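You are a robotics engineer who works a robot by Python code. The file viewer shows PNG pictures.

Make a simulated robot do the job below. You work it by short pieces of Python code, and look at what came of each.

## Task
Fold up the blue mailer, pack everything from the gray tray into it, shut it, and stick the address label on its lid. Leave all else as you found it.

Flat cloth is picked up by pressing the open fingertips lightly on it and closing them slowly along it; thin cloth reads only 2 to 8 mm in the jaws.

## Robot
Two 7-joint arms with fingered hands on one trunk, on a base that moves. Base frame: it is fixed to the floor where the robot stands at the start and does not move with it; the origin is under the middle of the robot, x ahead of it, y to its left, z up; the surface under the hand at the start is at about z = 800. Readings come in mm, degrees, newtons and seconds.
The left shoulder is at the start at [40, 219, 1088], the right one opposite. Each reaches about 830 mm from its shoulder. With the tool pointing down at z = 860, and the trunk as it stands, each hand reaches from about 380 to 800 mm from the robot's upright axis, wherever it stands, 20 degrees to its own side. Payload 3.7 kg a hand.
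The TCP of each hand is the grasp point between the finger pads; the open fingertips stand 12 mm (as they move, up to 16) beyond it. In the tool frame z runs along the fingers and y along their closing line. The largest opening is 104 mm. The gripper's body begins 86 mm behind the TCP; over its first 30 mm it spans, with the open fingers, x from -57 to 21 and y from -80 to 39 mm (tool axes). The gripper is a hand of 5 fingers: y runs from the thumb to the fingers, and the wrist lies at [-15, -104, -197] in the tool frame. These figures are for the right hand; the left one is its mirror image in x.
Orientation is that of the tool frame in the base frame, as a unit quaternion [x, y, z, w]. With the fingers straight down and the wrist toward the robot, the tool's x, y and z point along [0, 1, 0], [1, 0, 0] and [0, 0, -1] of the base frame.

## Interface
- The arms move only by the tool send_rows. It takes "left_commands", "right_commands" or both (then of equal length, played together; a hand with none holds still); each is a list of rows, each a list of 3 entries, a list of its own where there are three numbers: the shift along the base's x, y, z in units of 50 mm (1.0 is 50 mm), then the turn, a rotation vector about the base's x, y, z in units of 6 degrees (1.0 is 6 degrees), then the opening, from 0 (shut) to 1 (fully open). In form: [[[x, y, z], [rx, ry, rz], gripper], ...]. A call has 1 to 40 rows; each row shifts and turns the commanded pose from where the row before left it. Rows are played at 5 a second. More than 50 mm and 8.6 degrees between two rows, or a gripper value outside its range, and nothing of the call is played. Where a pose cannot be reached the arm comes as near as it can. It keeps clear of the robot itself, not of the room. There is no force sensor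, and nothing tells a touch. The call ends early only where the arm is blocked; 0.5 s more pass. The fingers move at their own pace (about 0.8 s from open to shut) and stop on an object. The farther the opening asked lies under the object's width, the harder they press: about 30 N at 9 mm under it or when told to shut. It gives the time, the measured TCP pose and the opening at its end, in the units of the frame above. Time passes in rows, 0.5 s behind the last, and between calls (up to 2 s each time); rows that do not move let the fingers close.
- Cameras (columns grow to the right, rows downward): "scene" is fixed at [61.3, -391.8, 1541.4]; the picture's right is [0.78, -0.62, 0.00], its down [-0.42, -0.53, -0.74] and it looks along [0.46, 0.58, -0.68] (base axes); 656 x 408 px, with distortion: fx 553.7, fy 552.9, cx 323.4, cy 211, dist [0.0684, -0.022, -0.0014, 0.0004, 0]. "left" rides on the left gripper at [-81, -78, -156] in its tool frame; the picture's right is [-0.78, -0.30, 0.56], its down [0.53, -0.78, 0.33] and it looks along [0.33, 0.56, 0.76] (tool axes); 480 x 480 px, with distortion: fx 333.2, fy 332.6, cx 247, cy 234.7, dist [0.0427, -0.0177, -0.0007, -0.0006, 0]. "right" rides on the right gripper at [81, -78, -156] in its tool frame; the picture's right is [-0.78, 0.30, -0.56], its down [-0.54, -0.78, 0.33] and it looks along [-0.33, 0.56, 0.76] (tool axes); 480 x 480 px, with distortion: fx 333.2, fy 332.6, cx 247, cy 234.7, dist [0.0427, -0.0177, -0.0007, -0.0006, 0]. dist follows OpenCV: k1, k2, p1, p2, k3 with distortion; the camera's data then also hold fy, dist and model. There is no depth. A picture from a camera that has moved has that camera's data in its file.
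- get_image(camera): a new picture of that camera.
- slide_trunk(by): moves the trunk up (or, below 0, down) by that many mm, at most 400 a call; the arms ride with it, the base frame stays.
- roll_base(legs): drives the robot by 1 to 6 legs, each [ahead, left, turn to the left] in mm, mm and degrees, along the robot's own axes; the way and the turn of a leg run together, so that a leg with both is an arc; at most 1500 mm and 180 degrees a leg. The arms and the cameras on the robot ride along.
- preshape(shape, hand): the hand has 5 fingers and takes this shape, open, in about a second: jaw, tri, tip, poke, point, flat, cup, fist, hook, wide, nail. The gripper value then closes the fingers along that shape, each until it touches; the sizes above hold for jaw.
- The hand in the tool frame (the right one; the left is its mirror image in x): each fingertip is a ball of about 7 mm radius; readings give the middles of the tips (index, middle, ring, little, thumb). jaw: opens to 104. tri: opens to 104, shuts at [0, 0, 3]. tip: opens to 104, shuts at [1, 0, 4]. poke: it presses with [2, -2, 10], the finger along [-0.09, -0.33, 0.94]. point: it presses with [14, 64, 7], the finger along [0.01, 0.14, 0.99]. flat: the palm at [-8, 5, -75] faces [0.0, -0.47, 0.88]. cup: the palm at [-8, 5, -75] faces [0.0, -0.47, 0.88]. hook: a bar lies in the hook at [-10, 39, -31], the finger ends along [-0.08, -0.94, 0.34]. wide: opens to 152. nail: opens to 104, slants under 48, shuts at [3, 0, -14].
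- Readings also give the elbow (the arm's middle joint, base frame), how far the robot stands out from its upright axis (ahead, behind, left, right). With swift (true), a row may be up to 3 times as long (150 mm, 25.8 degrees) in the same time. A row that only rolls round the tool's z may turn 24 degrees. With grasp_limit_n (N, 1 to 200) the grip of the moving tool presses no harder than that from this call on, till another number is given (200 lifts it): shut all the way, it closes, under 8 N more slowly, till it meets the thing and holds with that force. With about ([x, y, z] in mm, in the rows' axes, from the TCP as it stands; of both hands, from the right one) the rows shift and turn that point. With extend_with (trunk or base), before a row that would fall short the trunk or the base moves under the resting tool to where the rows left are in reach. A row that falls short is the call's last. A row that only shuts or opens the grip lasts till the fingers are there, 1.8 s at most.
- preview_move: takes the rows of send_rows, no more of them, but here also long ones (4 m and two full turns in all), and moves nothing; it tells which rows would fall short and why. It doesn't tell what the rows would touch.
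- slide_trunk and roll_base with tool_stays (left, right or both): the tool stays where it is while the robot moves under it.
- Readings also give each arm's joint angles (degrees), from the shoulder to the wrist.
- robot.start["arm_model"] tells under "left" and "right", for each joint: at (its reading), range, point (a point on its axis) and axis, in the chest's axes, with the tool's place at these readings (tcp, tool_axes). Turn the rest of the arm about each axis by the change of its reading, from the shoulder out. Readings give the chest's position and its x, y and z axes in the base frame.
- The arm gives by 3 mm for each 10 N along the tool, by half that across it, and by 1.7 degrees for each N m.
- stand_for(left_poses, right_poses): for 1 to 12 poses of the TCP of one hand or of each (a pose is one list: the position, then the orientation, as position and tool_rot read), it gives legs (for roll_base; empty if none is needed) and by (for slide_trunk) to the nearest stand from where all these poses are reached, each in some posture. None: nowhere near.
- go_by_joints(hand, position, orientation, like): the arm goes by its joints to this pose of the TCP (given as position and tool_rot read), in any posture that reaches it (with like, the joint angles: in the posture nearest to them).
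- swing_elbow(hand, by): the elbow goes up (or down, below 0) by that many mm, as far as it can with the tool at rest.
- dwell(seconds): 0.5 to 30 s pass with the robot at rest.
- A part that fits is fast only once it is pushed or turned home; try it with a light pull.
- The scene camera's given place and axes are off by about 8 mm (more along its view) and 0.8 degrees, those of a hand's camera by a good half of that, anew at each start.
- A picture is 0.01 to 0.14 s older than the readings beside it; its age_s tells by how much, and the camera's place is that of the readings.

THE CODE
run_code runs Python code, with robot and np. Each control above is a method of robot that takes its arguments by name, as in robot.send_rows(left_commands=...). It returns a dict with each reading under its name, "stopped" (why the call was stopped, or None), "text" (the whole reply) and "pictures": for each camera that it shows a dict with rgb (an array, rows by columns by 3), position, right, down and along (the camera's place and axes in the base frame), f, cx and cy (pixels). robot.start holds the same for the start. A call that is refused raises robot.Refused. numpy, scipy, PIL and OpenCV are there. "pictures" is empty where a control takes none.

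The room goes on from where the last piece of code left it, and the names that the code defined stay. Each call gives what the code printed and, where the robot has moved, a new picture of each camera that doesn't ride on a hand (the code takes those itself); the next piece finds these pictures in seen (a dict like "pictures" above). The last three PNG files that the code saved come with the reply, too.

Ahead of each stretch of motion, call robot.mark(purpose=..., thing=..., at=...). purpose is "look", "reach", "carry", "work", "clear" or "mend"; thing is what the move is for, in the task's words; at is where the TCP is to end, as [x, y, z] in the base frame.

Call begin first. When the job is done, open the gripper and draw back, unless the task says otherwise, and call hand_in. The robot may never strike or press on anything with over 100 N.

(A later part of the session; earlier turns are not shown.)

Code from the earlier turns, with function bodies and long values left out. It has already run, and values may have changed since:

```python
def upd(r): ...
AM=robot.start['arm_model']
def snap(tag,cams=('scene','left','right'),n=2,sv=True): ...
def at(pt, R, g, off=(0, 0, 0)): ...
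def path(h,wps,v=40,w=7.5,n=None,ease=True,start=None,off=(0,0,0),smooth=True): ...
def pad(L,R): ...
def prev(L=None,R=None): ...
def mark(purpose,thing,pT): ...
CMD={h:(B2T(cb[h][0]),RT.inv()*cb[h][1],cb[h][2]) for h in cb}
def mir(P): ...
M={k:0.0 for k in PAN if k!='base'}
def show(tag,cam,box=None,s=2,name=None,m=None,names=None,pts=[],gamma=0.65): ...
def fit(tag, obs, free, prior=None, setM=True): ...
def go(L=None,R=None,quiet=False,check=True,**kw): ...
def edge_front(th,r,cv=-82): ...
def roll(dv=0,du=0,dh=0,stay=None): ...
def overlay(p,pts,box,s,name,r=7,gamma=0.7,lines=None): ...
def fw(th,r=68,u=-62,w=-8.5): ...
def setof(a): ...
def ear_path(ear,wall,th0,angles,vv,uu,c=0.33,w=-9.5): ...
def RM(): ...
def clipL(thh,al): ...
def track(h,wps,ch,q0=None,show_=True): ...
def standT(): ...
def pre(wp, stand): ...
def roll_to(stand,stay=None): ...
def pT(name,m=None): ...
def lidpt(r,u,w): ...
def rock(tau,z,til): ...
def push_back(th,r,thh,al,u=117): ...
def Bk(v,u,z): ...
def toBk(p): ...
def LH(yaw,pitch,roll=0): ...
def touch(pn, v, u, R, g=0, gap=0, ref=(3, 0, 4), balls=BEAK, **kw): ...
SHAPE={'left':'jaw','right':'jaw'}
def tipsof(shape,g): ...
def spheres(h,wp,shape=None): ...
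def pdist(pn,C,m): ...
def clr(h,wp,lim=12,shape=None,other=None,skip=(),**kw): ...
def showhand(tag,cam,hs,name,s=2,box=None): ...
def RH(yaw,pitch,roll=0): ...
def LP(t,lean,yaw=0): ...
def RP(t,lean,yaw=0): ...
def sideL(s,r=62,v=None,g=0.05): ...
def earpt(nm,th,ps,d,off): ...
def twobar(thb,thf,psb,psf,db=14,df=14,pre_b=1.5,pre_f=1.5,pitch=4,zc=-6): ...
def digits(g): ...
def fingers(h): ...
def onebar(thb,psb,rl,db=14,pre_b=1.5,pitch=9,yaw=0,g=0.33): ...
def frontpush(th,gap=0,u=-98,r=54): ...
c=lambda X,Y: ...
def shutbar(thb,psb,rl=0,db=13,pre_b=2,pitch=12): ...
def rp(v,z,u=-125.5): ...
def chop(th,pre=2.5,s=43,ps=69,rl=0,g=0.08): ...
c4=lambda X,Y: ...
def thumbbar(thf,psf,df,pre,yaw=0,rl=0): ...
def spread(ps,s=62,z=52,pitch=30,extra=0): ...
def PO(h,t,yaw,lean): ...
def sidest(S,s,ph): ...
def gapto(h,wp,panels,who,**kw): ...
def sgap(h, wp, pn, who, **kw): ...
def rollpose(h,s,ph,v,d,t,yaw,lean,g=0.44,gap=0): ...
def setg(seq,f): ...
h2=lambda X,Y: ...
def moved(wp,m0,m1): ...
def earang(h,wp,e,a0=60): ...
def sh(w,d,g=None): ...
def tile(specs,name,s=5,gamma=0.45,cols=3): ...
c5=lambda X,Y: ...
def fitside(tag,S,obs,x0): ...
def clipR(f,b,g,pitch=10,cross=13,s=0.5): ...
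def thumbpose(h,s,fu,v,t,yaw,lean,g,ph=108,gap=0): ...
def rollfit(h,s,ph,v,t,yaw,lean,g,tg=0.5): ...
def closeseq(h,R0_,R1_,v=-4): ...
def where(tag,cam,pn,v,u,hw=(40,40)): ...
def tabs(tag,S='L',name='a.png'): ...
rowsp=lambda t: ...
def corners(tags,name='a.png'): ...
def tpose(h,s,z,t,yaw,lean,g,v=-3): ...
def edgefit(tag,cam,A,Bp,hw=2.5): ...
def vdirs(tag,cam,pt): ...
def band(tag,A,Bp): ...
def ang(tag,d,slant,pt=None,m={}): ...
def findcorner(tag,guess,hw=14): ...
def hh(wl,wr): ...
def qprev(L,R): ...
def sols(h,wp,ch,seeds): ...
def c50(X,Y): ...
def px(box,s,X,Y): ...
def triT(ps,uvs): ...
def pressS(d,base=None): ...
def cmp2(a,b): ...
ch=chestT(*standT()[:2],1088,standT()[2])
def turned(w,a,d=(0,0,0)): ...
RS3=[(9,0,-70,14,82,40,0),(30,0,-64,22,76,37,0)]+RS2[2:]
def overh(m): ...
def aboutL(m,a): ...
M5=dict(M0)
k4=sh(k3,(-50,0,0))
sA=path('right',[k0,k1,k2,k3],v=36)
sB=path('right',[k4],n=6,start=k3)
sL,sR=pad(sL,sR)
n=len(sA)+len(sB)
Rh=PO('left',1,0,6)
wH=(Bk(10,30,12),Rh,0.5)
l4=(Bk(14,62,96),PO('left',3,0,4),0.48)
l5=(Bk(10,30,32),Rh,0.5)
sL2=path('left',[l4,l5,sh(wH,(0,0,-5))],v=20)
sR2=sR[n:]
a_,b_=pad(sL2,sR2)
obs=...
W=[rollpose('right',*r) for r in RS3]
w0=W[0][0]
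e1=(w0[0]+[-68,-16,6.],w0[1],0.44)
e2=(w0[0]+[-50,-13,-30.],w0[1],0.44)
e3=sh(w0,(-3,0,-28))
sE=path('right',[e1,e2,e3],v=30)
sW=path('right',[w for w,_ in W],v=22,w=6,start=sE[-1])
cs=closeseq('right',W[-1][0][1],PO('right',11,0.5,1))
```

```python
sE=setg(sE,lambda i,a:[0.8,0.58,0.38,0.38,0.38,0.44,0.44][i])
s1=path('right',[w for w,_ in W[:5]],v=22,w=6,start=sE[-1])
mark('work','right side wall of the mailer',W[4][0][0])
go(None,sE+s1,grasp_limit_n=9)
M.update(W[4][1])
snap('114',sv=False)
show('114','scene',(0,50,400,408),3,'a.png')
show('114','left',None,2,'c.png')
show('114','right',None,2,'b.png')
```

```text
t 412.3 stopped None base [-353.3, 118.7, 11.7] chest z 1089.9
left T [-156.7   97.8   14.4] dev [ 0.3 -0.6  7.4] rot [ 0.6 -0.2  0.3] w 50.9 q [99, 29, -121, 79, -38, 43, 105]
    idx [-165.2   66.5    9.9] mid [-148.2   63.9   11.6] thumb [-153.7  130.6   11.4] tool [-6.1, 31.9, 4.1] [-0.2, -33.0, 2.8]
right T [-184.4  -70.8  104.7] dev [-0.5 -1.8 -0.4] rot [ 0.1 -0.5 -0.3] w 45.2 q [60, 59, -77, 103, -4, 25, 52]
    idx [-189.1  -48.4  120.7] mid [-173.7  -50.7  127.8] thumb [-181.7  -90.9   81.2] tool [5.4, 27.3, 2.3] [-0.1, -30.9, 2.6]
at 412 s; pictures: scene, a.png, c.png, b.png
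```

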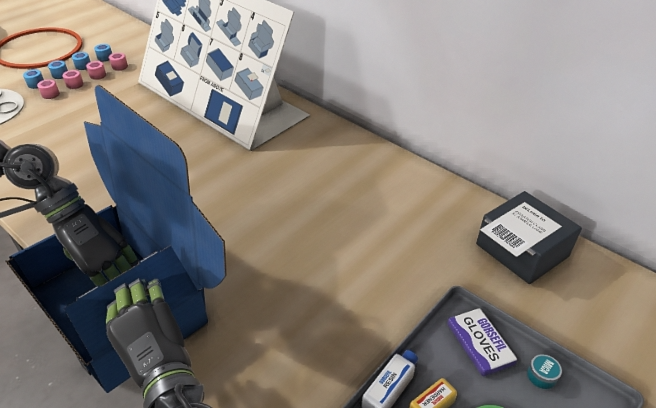

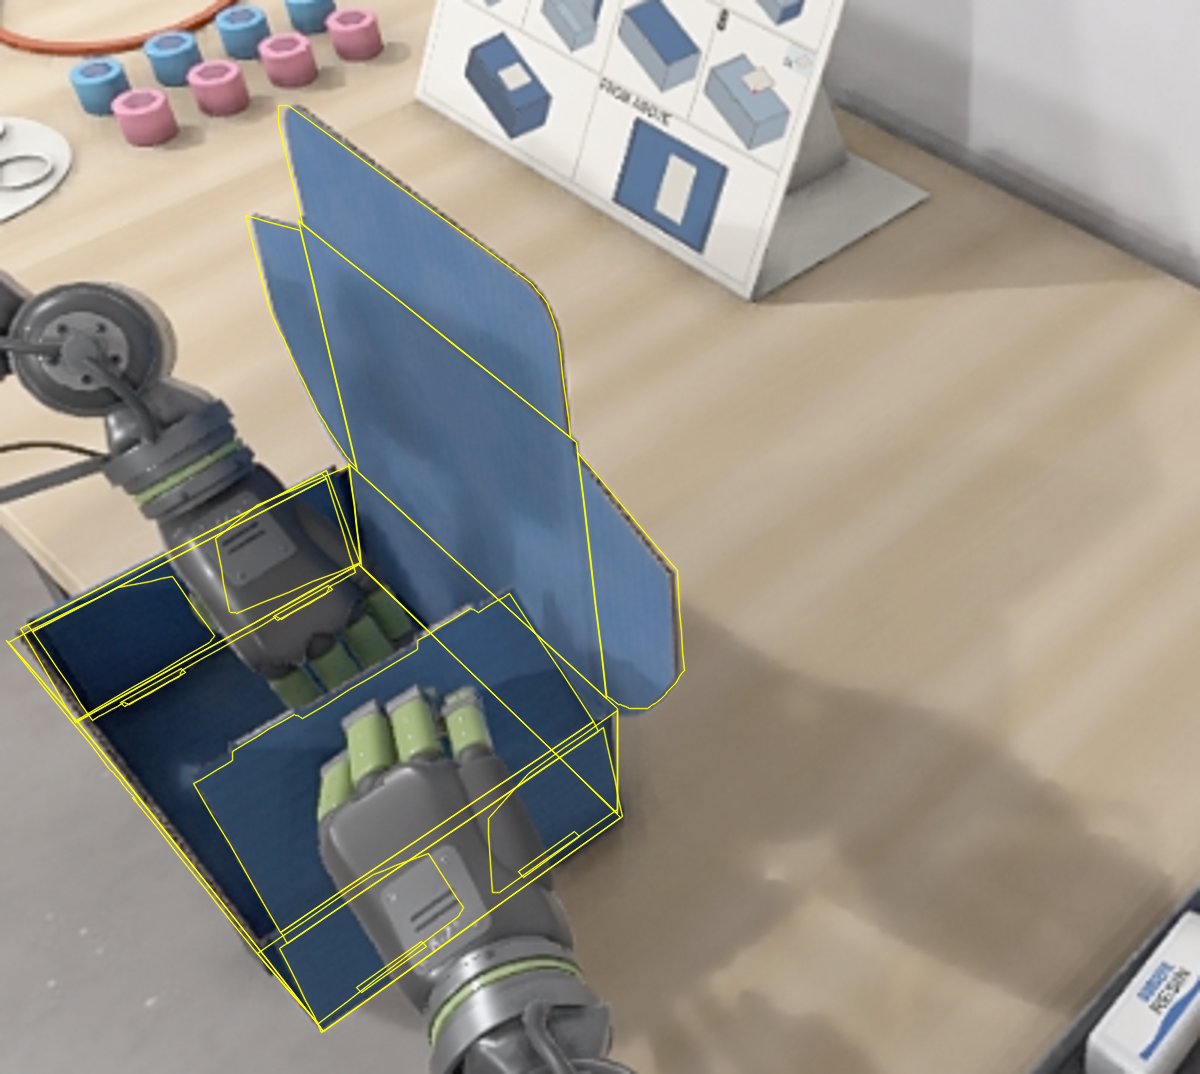

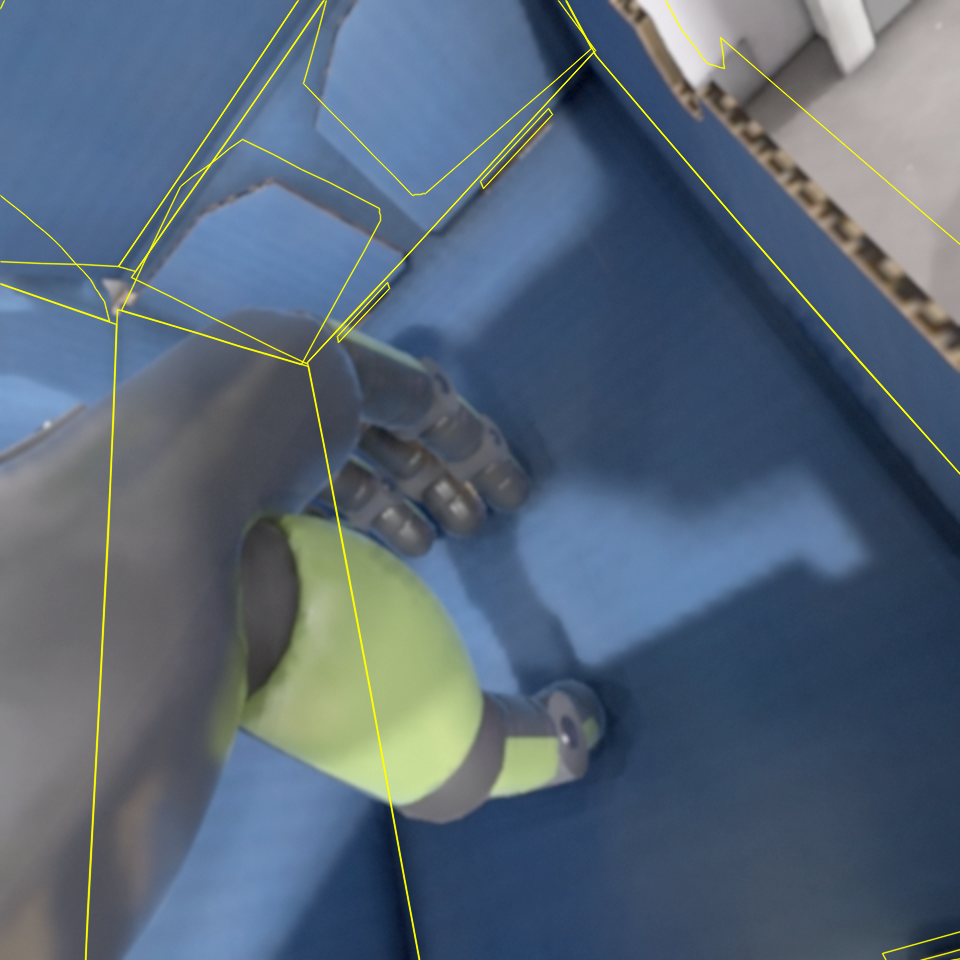

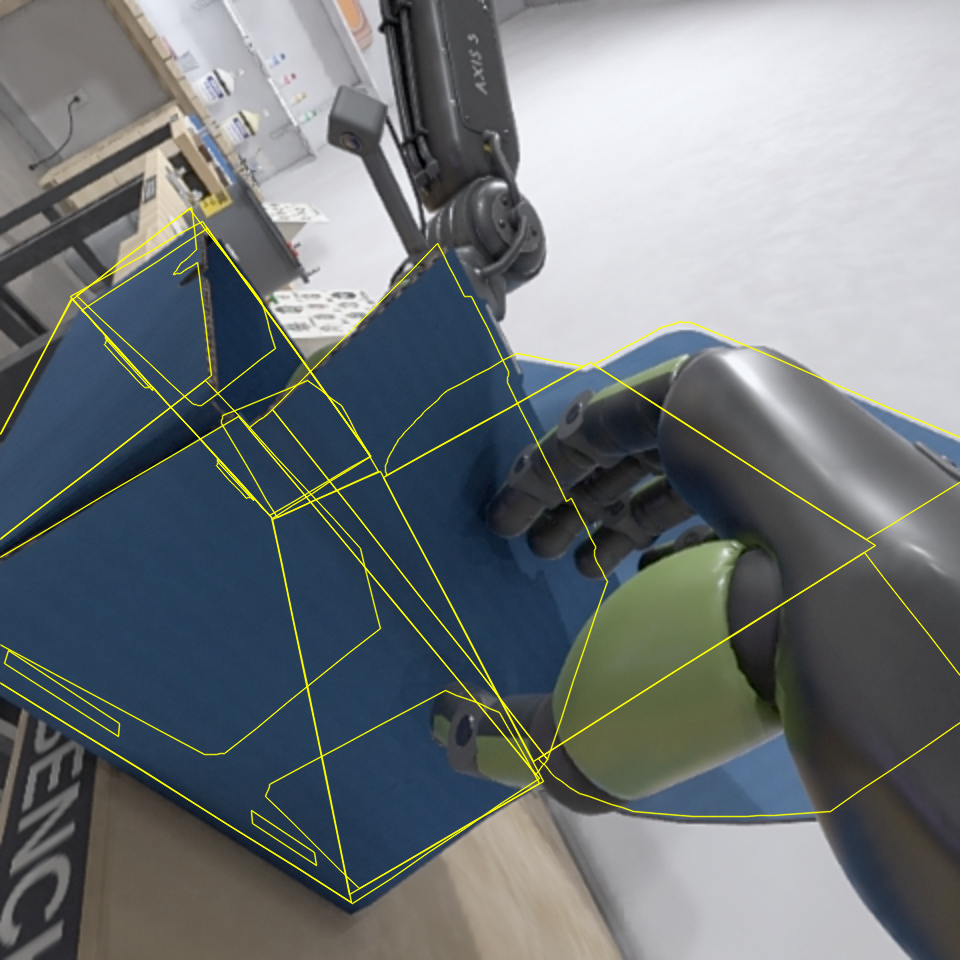

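```python
s2=path('right',[w for w,_ in W[5:8]],v=12,w=5)
print(len(s2))
go(None,s2)
M.update(W[7][1])
snap('115',sv=False)
show('115','scene',(0,50,400,408),3,'a.png')
show('115','left',None,2,'c.png')
show('115','right',None,2,'b.png')
```

```text
8
t 414.5 stopped None base [-353.3, 118.7, 11.7] chest z 1089.9
left T [-156.7   97.7   15.1] dev [ 0.3 -0.7  8.1] rot [ 0.6 -0.2  0.3] w 53.5 q [99, 29, -121, 79, -38, 43, 105]
    idx [-166.8   62.7   10.7] mid [-148.2   63.8   12.3] thumb [-153.9  131.2   11.5] tool [-7.4, 35.7, 3.9] [-0.5, -33.6, 3.3]
right T [-184.5  -44.7   69.7] dev [ 0.2 -0.   0.8] rot [ 0.2 -0.6 -0.2] w 46.0 q [105, 46, -127, 115, -9, -11, 69]
    idx [-183.3  -13.4   74.3] mid [-169.1  -18.8   81.7] thumb [-186.8  -73.2   57.5] tool [5.6, 31.0, 3.5] [-0.1, -30.9, 2.6]
at 415 s; pictures: scene, a.png, c.png, b.png
```

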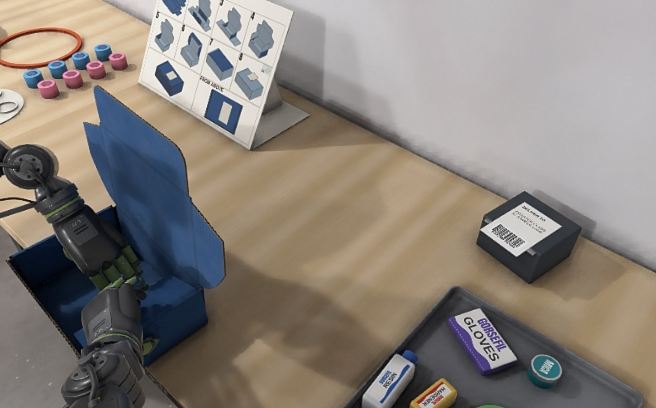

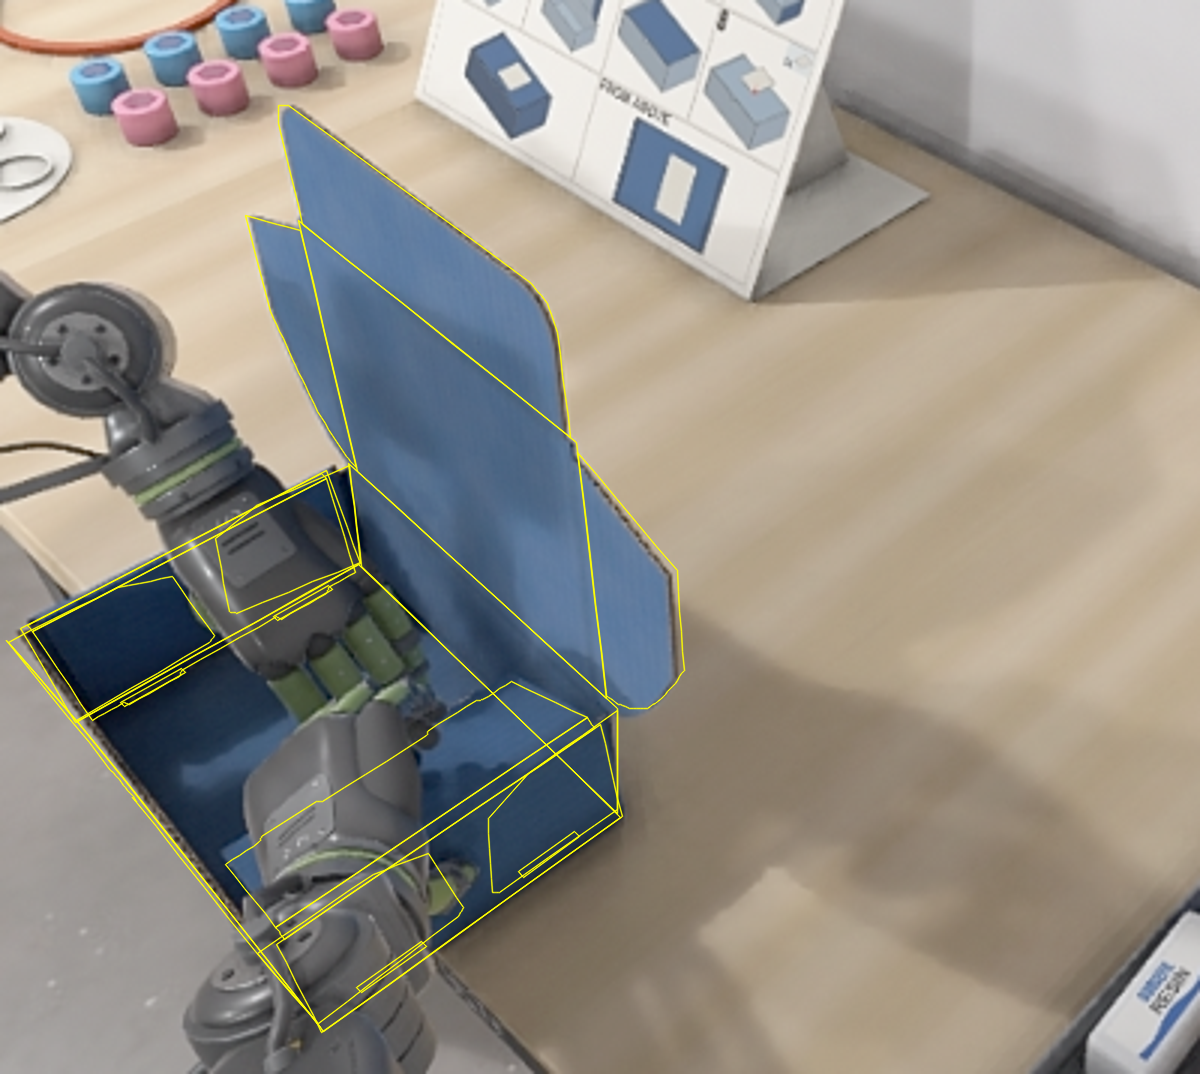

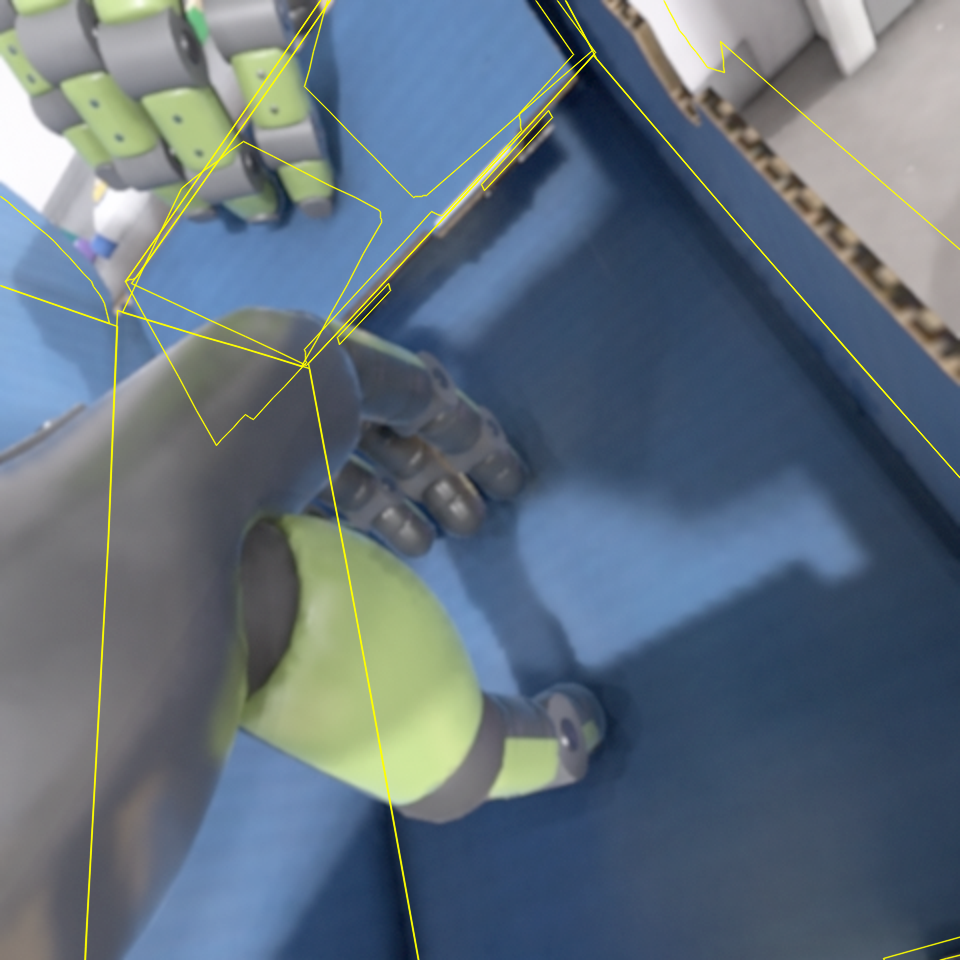

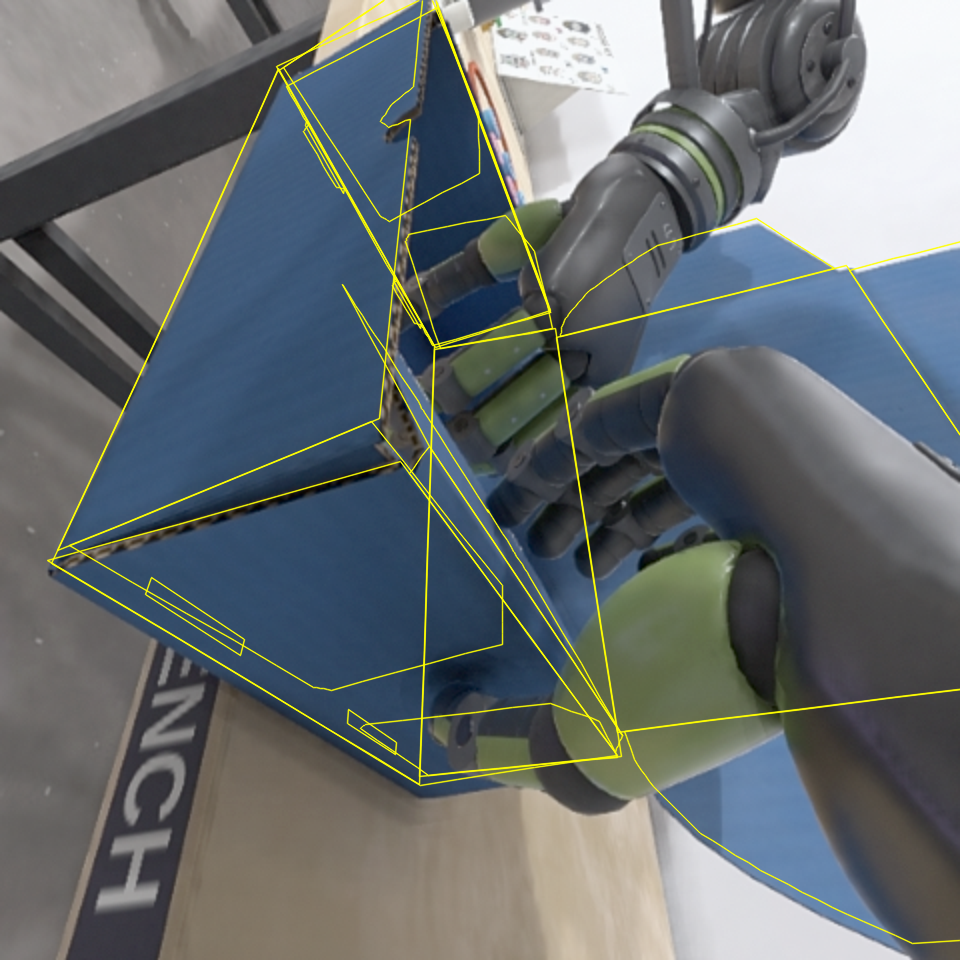

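```python
fit('115',[('right','sR',-86.5,-132.5,h2(51,570)),('right','sR',86.5,-132.5,h2(421,795)),('right','sR',-86.5,-210,h2(400,462)),('right','front',-163.5,-129.5,h2(381,425)),('scene','sR',86.5,-132.5,c50(620,817))],['dv','du','yaw','sR','front'])
def solveg(ph,d,t,yaw,lean,v=-4):
    lo,hi=0,0.6
    for k in range(9):
        g=(lo+hi)/2; w,st=rollpose('right',90,ph,v,d,t,yaw,lean,g)
        if gapto('right',w,['sR'],('th',),**st)>0: hi=g
        else: lo=g
    return w,st
CS=[(124,47,18,13,28),(136,49,14,11,24),(147,50,12,8,18),(157,51,11,5,12),(166,51,11,3,7),(174,51,11,1,3),(179,51,11,0.5,1)]
WC=[solveg(*c_) for c_ in CS]
print(np.round(toBk(CMD['right'][0]),1))
for (w,st),c_ in zip(WC,CS): print(c_,np.round(toBk(w[0]),1),round(w[2],2),clr('right',w,4,other=CMD['left'],**st))
```

```text
{'dv': -168.9, 'du': 64.6, 'yaw': -5.4, 'sR': 91.3, 'front': 82.4} res [1.5 0.6 1.6 1.1 2.2]
[  -5.5 -110.3   68.9]
(124, 47, 18, 13, 28) [  -2.7 -112.7   59.9] 0.42 eFR:th6 3, sR:th6 0, iR:idx6 -0
(136, 49, 14, 11, 24) [  -2.5 -114.1   51. ] 0.38 eFR:th6 2, sR:th6 -0, iR:idx6 -0
(147, 50, 12, 8, 18) [  -1.3 -116.8   43.4] 0.32 eFR:th6 3, sR:th6 -0, iR:idx6 0
(157, 51, 11, 5, 12) [ 1.0e-01 -1.2e+02  3.7e+01] 0.26 eFR:th6 4, eBR:th6 3, sR:th6 -0, iR:mid6 -0
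(166, 51, 11, 3, 7) [   1.  -123.3   33. ] 0.19 eBR:th6 1, sR:th6 0, iR:mid6 0
(174, 51, 11, 1, 3) [   1.7 -126.8   30.5] 0.13 eBR:th6 -0, sR:th6 0, iR:mid6 0
(179, 51, 11, 0.5, 1) [   1.9 -128.6   29.4] 0.09 eBR:th6 -0, sR:th6 0, tR:lit3 2, iR:lit6 0
at 415 s; pictures: none, as the robot has not moved
```

```python
s3=[w for w,_ in WC]; wl_=s3[-1]
s3=[(w[0],w[1],w[2]+0.02) for w in s3[:-1]]+[(wl_[0],wl_[1],0.08),(wl_[0]+RM().apply([0,-0.5,0]),wl_[1],0.0),(wl_[0]+RM().apply([0,-0.5,0]),wl_[1],0.0)]
mark('work','right side wall of the mailer',s3[-1][0])
print([round(np.degrees((b[1]*a[1].inv()).magnitude()),1) for a,b in zip([CMD['right']]+s3,s3)])
go(None,s3,grasp_limit_n=12)
M.update(sR=90,tR=80,iR=100)
snap('116',sv=False,n=4)
show('116','scene',(0,50,400,408),3,'a.png')
show('116','left',(120,0,340,220),5,'c.png',names=[],gamma=0.5)
show('116','right',None,2,'b.png')
```

```text
[np.float64(4.3), np.float64(5.4), np.float64(6.7), np.float64(6.7), np.float64(5.4), np.float64(4.5), np.float64(2.1), np.float64(0.0), np.float64(0.0)]
t 417.2 stopped None base [-353.3, 118.8, 11.7] chest z 1089.6
left T [-156.6   98.    15. ] dev [ 0.4 -0.4  8. ] rot [ 0.2 -0.3  0.1] w 51.8 q [99, 29, -121, 79, -38, 43, 104]
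    idx [-165.3   67.    10.7] mid [-148.2   64.    12.5] thumb [-153.6  131.4   11.2] tool [-6.3, 31.6, 4.0] [-0.5, -33.6, 3.3]
right T [-177.8  -59.5   30.6] dev [1.5 4.6 1.2] rot [ 0.2 -0.3  0.3] w 25.3 q [109, 31, -138, 86, -3, 33, 86]
    idx [-181.6  -36.8   31. ] mid [-165.2  -37.9   30.9] thumb [-179.6  -71.3   26.8] tool [6.0, 21.9, 3.8] [0.7, -12.4, 1.4]
at 417 s; pictures: scene, a.png, c.png, b.png
```

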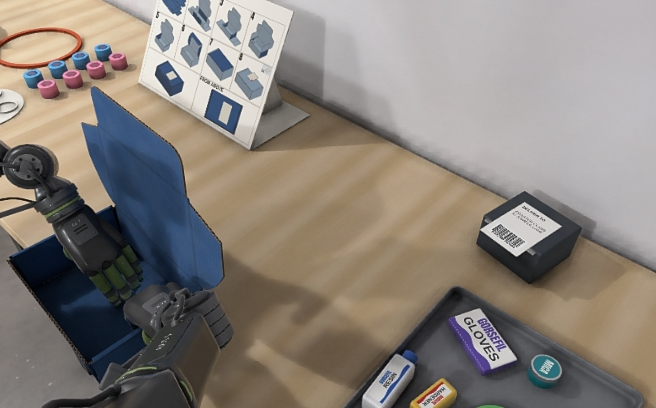

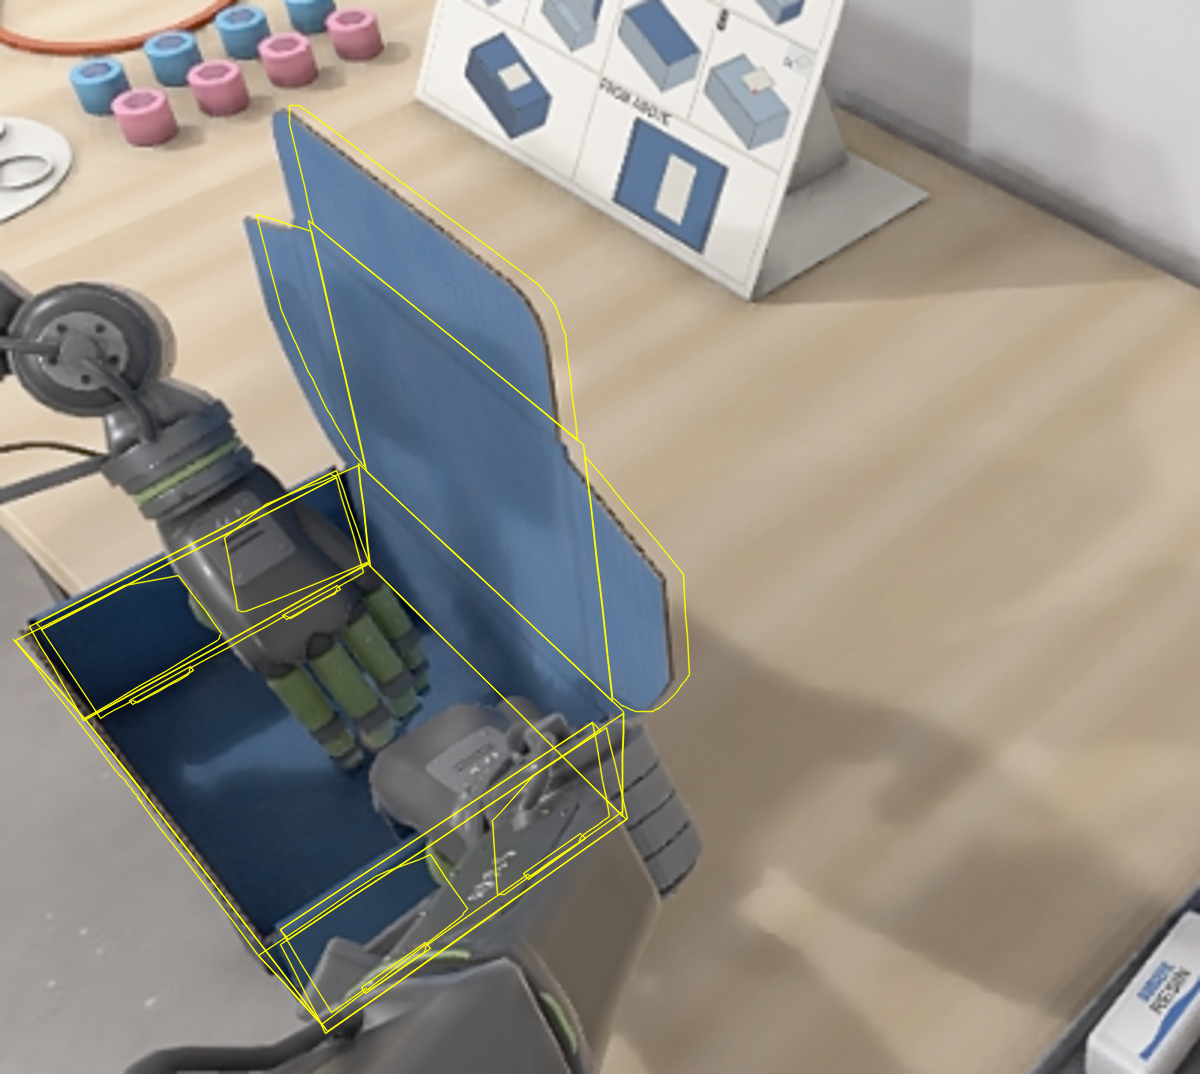

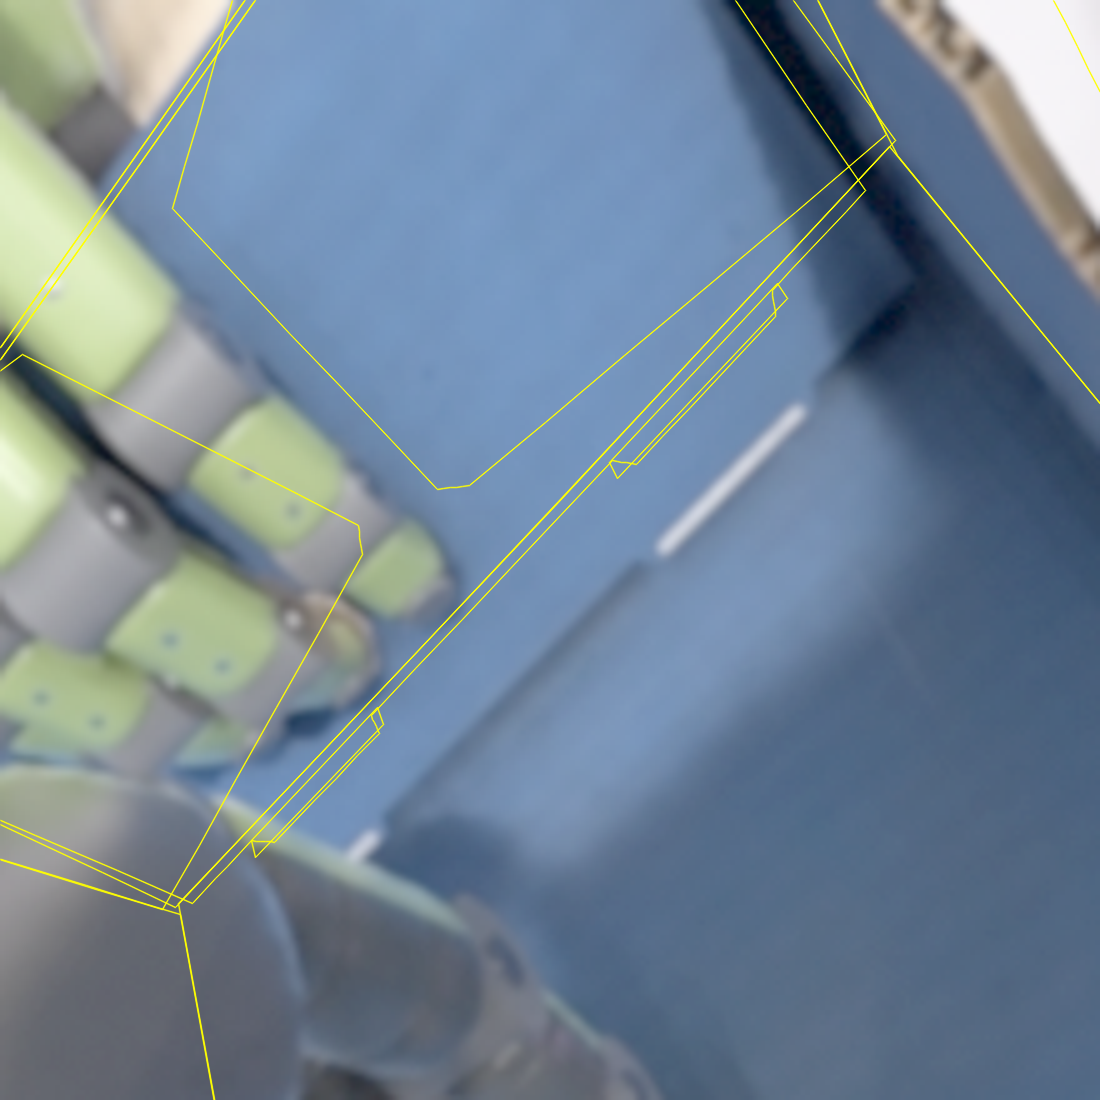

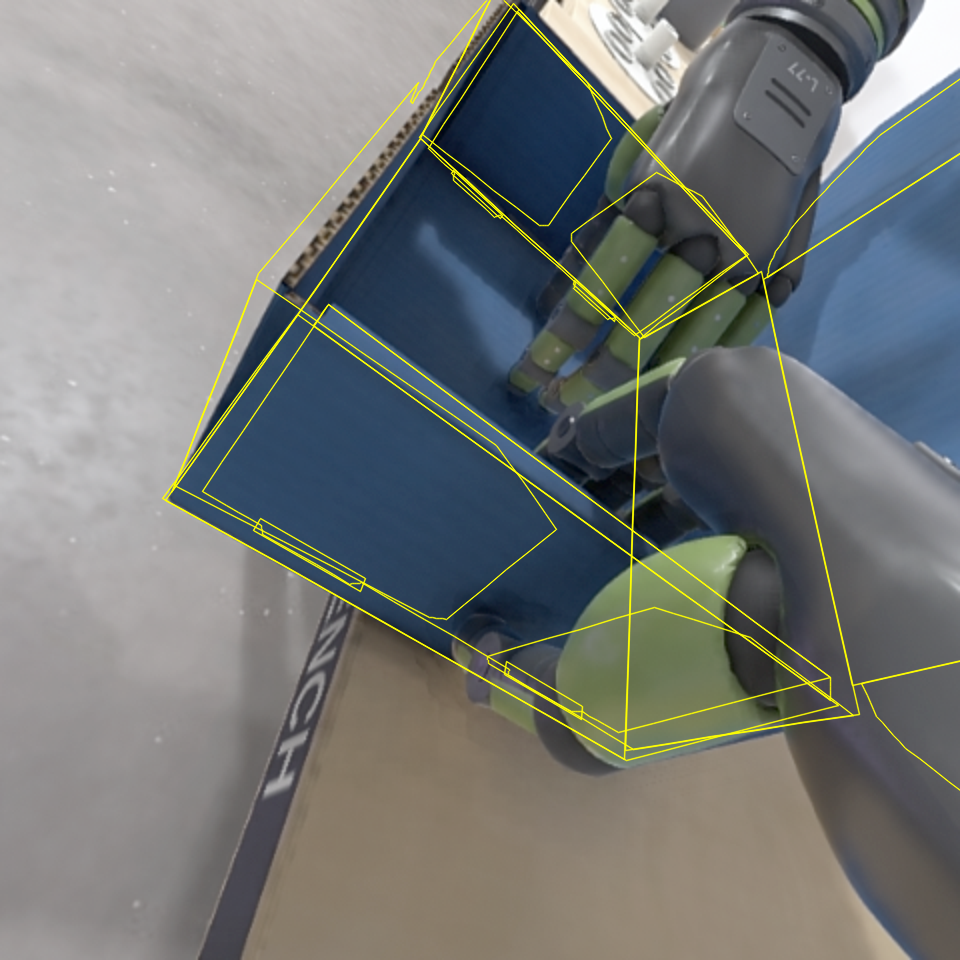

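```python
w=CMD['right']; w=sh(w,RM().apply([0,1.0,0]))
go(None,[w,w,w],grasp_limit_n=22)
snap('117',sv=False,n=4)
show('117','left',(120,0,340,220),5,'c.png',names=[],gamma=0.5)
show('117','right',None,2,'b.png')
```

```text
t 418.2 stopped None base [-353.3, 118.7, 11.7] chest z 1089.6
left T [-156.2   98.1   15.2] dev [ 0.8 -0.3  8.2] rot [ 0.3 -0.4  0.2] w 51.9 q [99, 29, -121, 79, -38, 43, 104]
    idx [-164.9   67.1   10.9] mid [-147.7   64.2   12.6] thumb [-153.   130.2   12.3] tool [-6.3, 31.6, 4.0] [0.1, -32.3, 2.6]
right T [-177.7  -59.6   30.6] dev [1.5 3.5 1.2] rot [ 0.2 -0.3  0.3] w 24.1 q [109, 31, -138, 86, -3, 33, 86]
    idx [-181.6  -37.8   30.2] mid [-165.1  -38.    30.9] thumb [-179.1  -71.1   27.6] tool [6.0, 20.9, 4.4] [0.3, -11.9, 0.7]
at 418 s; pictures: scene, c.png, b.png
```

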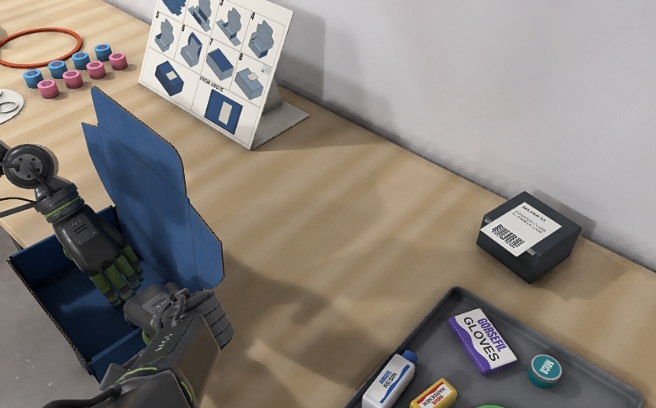

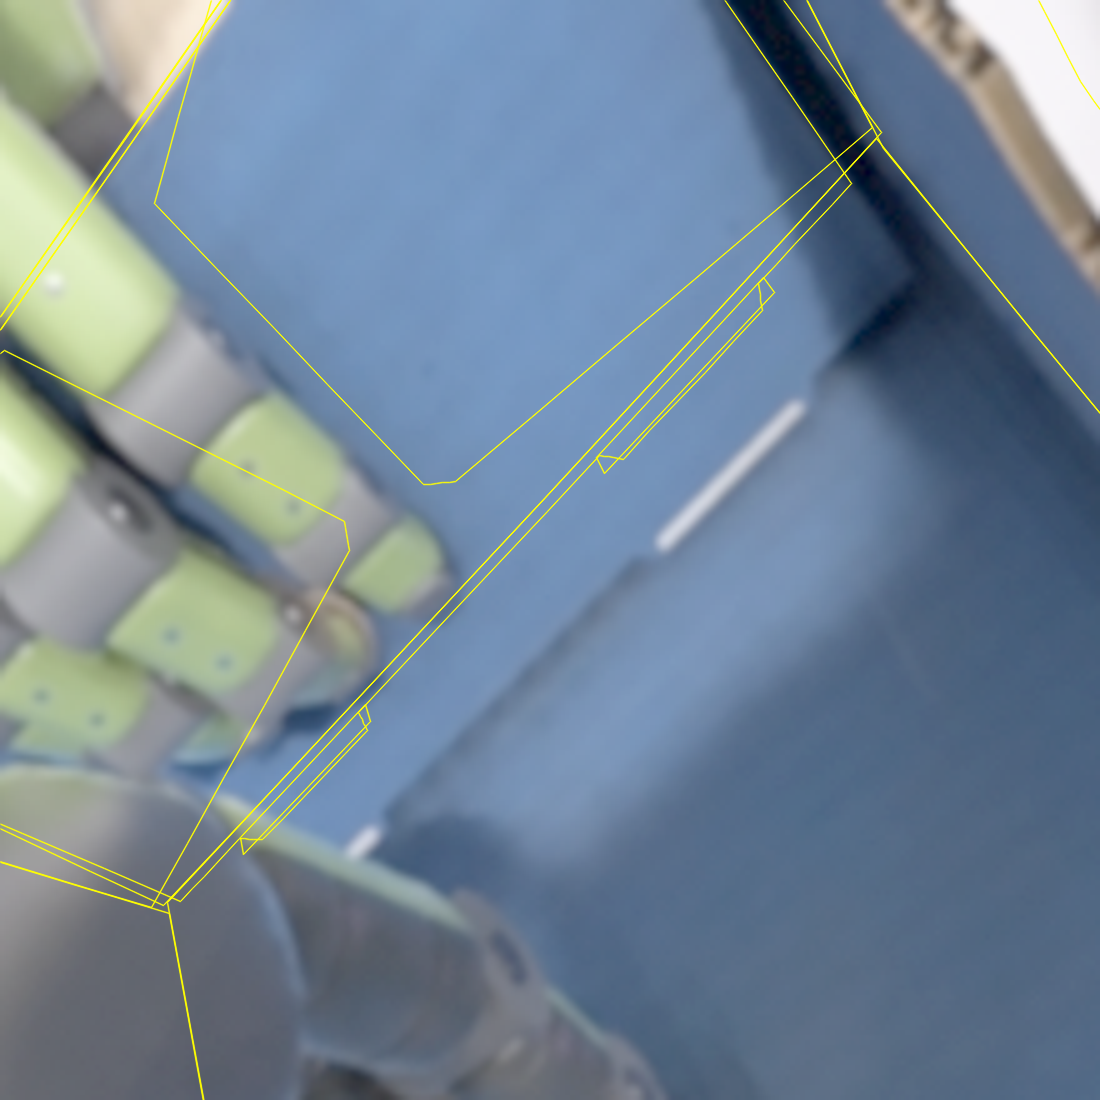

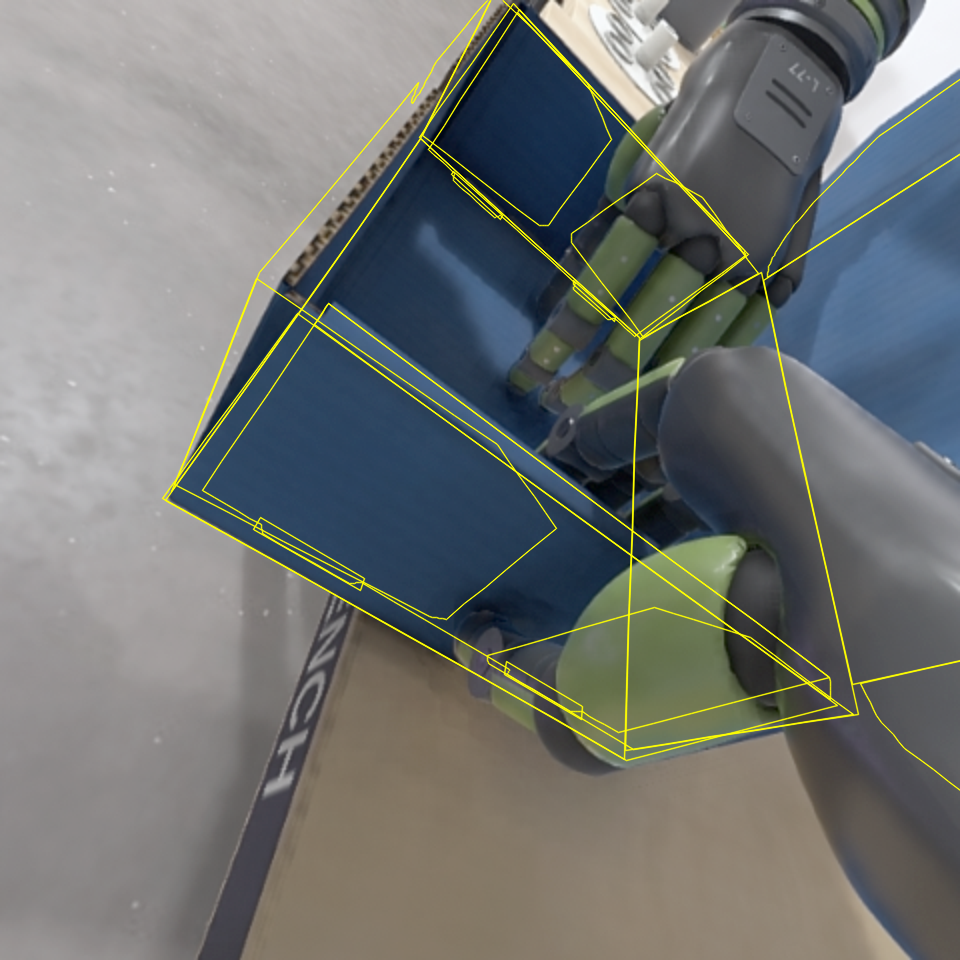

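```python
w=CMD['right']; th=np.array([0.3,-11.9,0.7]); pth=w[0]+w[1].apply(th)
seq=[at(pth+RM().apply([0,du_,dz]),PO('right',t,0.5,1),0,th) for t,du_,dz in[(13.5,0.5,0.5),(16,1,1),(18,1.5,1.5),(18,2,1.5),(18,2,1.5)]]
print([np.round(toBk(s[0]),1) for s in seq])
go(None,seq,grasp_limit_n=17)
snap('118',sv=False,n=4)
show('118','left',(120,0,340,220),5,'c.png',names=[],gamma=0.5)
show('118','right',None,2,'b.png')
```

```text
[array([   1.9, -127.8,   30.4]), array([   1.8, -127.4,   31.4]), array([   1.8, -127.1,   32.3]), array([   1.8, -126.6,   32.3]), array([   1.8, -126.6,   32.3])]
t 419.6 stopped None base [-353.3, 118.7, 11.7] chest z 1092.5
left T [-156.6   97.5   15. ] dev [ 0.4 -0.9  8. ] rot [ 0.5 -0.3  0.1] w 52.4 q [99, 29, -121, 79, -38, 43, 104]
    idx [-165.3   66.5   10.6] mid [-148.2   63.5   12.3] thumb [-153.4  130.3   11.6] tool [-6.3, 31.6, 4.0] [-0.2, -33.0, 3.1]
right T [-179.2  -62.    31.4] dev [-0.2 -0.5 -0.9] rot [-0.1 -0.1  0.3] w 22.8 q [101, 37, -128, 86, -7, 35, 85]
    idx [-182.7  -43.3   34.5] mid [-165.8  -43.9   33.2] thumb [-180.6  -73.1   27.1] tool [5.2, 18.4, 2.6] [0.3, -11.9, 0.7]
at 420 s; pictures: scene, c.png, b.png
```

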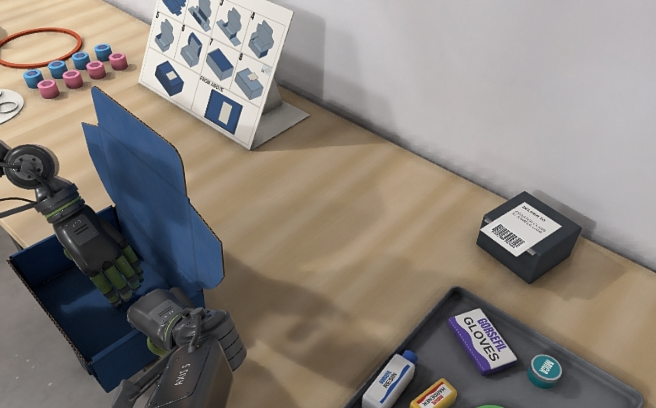

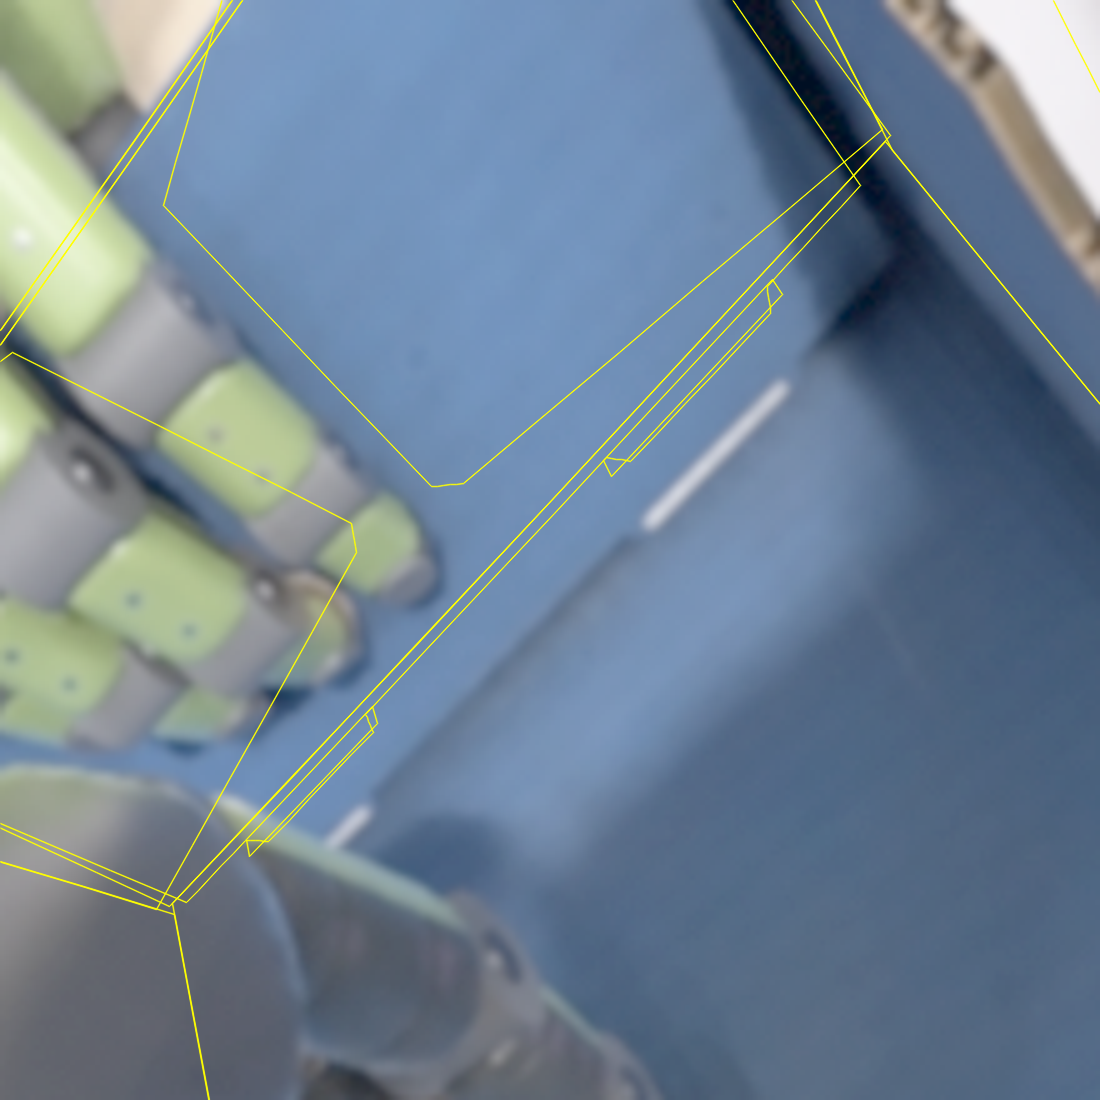

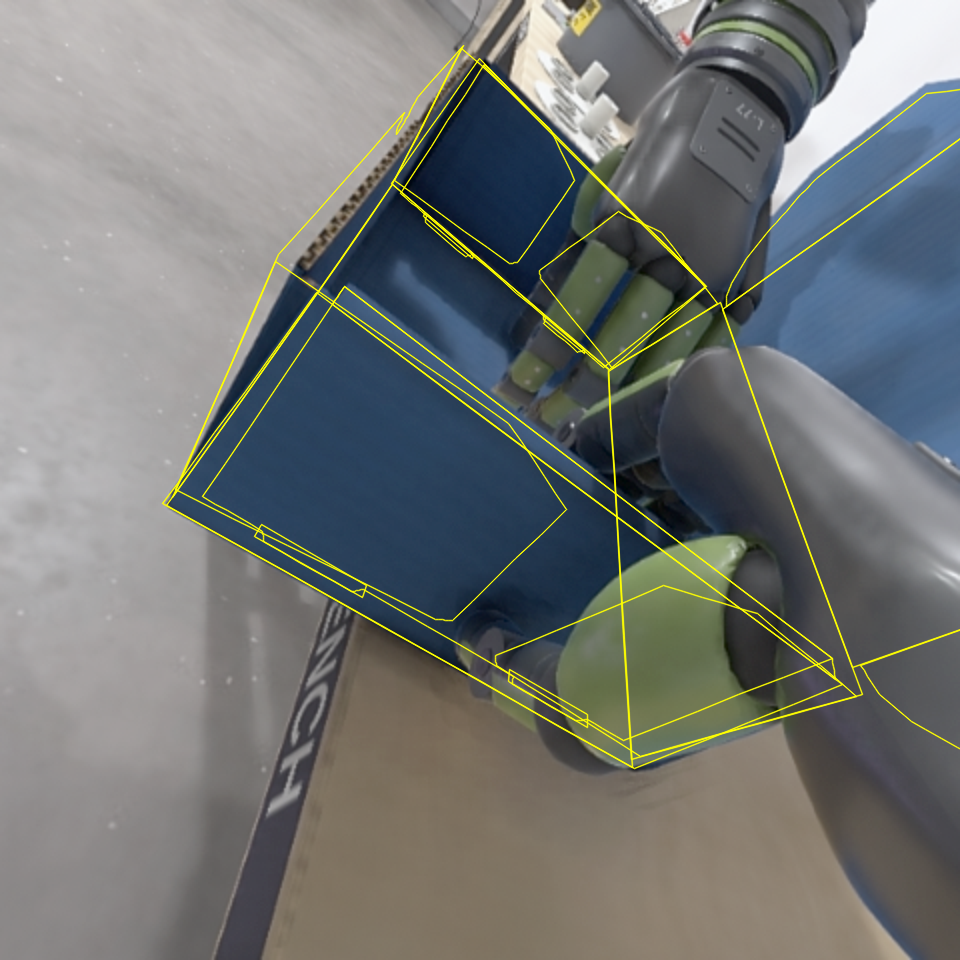

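```python
seq=[at(pth+RM().apply([0,du_,dz]),PO('right',t,0.5,1),0,th) for t,du_,dz in[(19.5,1.5,2),(21,0.5,2.5),(22,0,2.5),(22,0,2.5)]]
go(None,seq,grasp_limit_n=30)
snap('119',sv=False,n=4)
show('119','left',(120,0,340,220),5,'c.png',names=[],gamma=0.5)
show('119','right',None,2,'b.png')
```

```text
t 420.6 stopped None base [-353.3, 118.8, 11.7] chest z 1091.4
left T [-155.8   97.4   16.5] dev [ 1.2 -1.   9.5] rot [ 0.2 -0.3  0.1] w 52.6 q [99, 29, -121, 79, -38, 43, 104]
    idx [-163.9   64.9   12.3] mid [-147.4   63.4   14. ] thumb [-152.6  130.2   13. ] tool [-5.6, 33.0, 4.0] [-0.2, -33.0, 3.1]
right T [-179.7  -63.5   30.4] dev [-0.4  0.4 -3.7] rot [-1.3  0.   0.4] w 15.1 q [98, 39, -125, 85, -6, 36, 82]
    idx [-184.   -51.4   32.2] mid [-168.8  -52.    33.6] thumb [-181.3  -69.9   28.4] tool [5.5, 11.5, 2.3] [1.1, -6.8, -0.5]
at 421 s; pictures: scene, c.png, b.png
```

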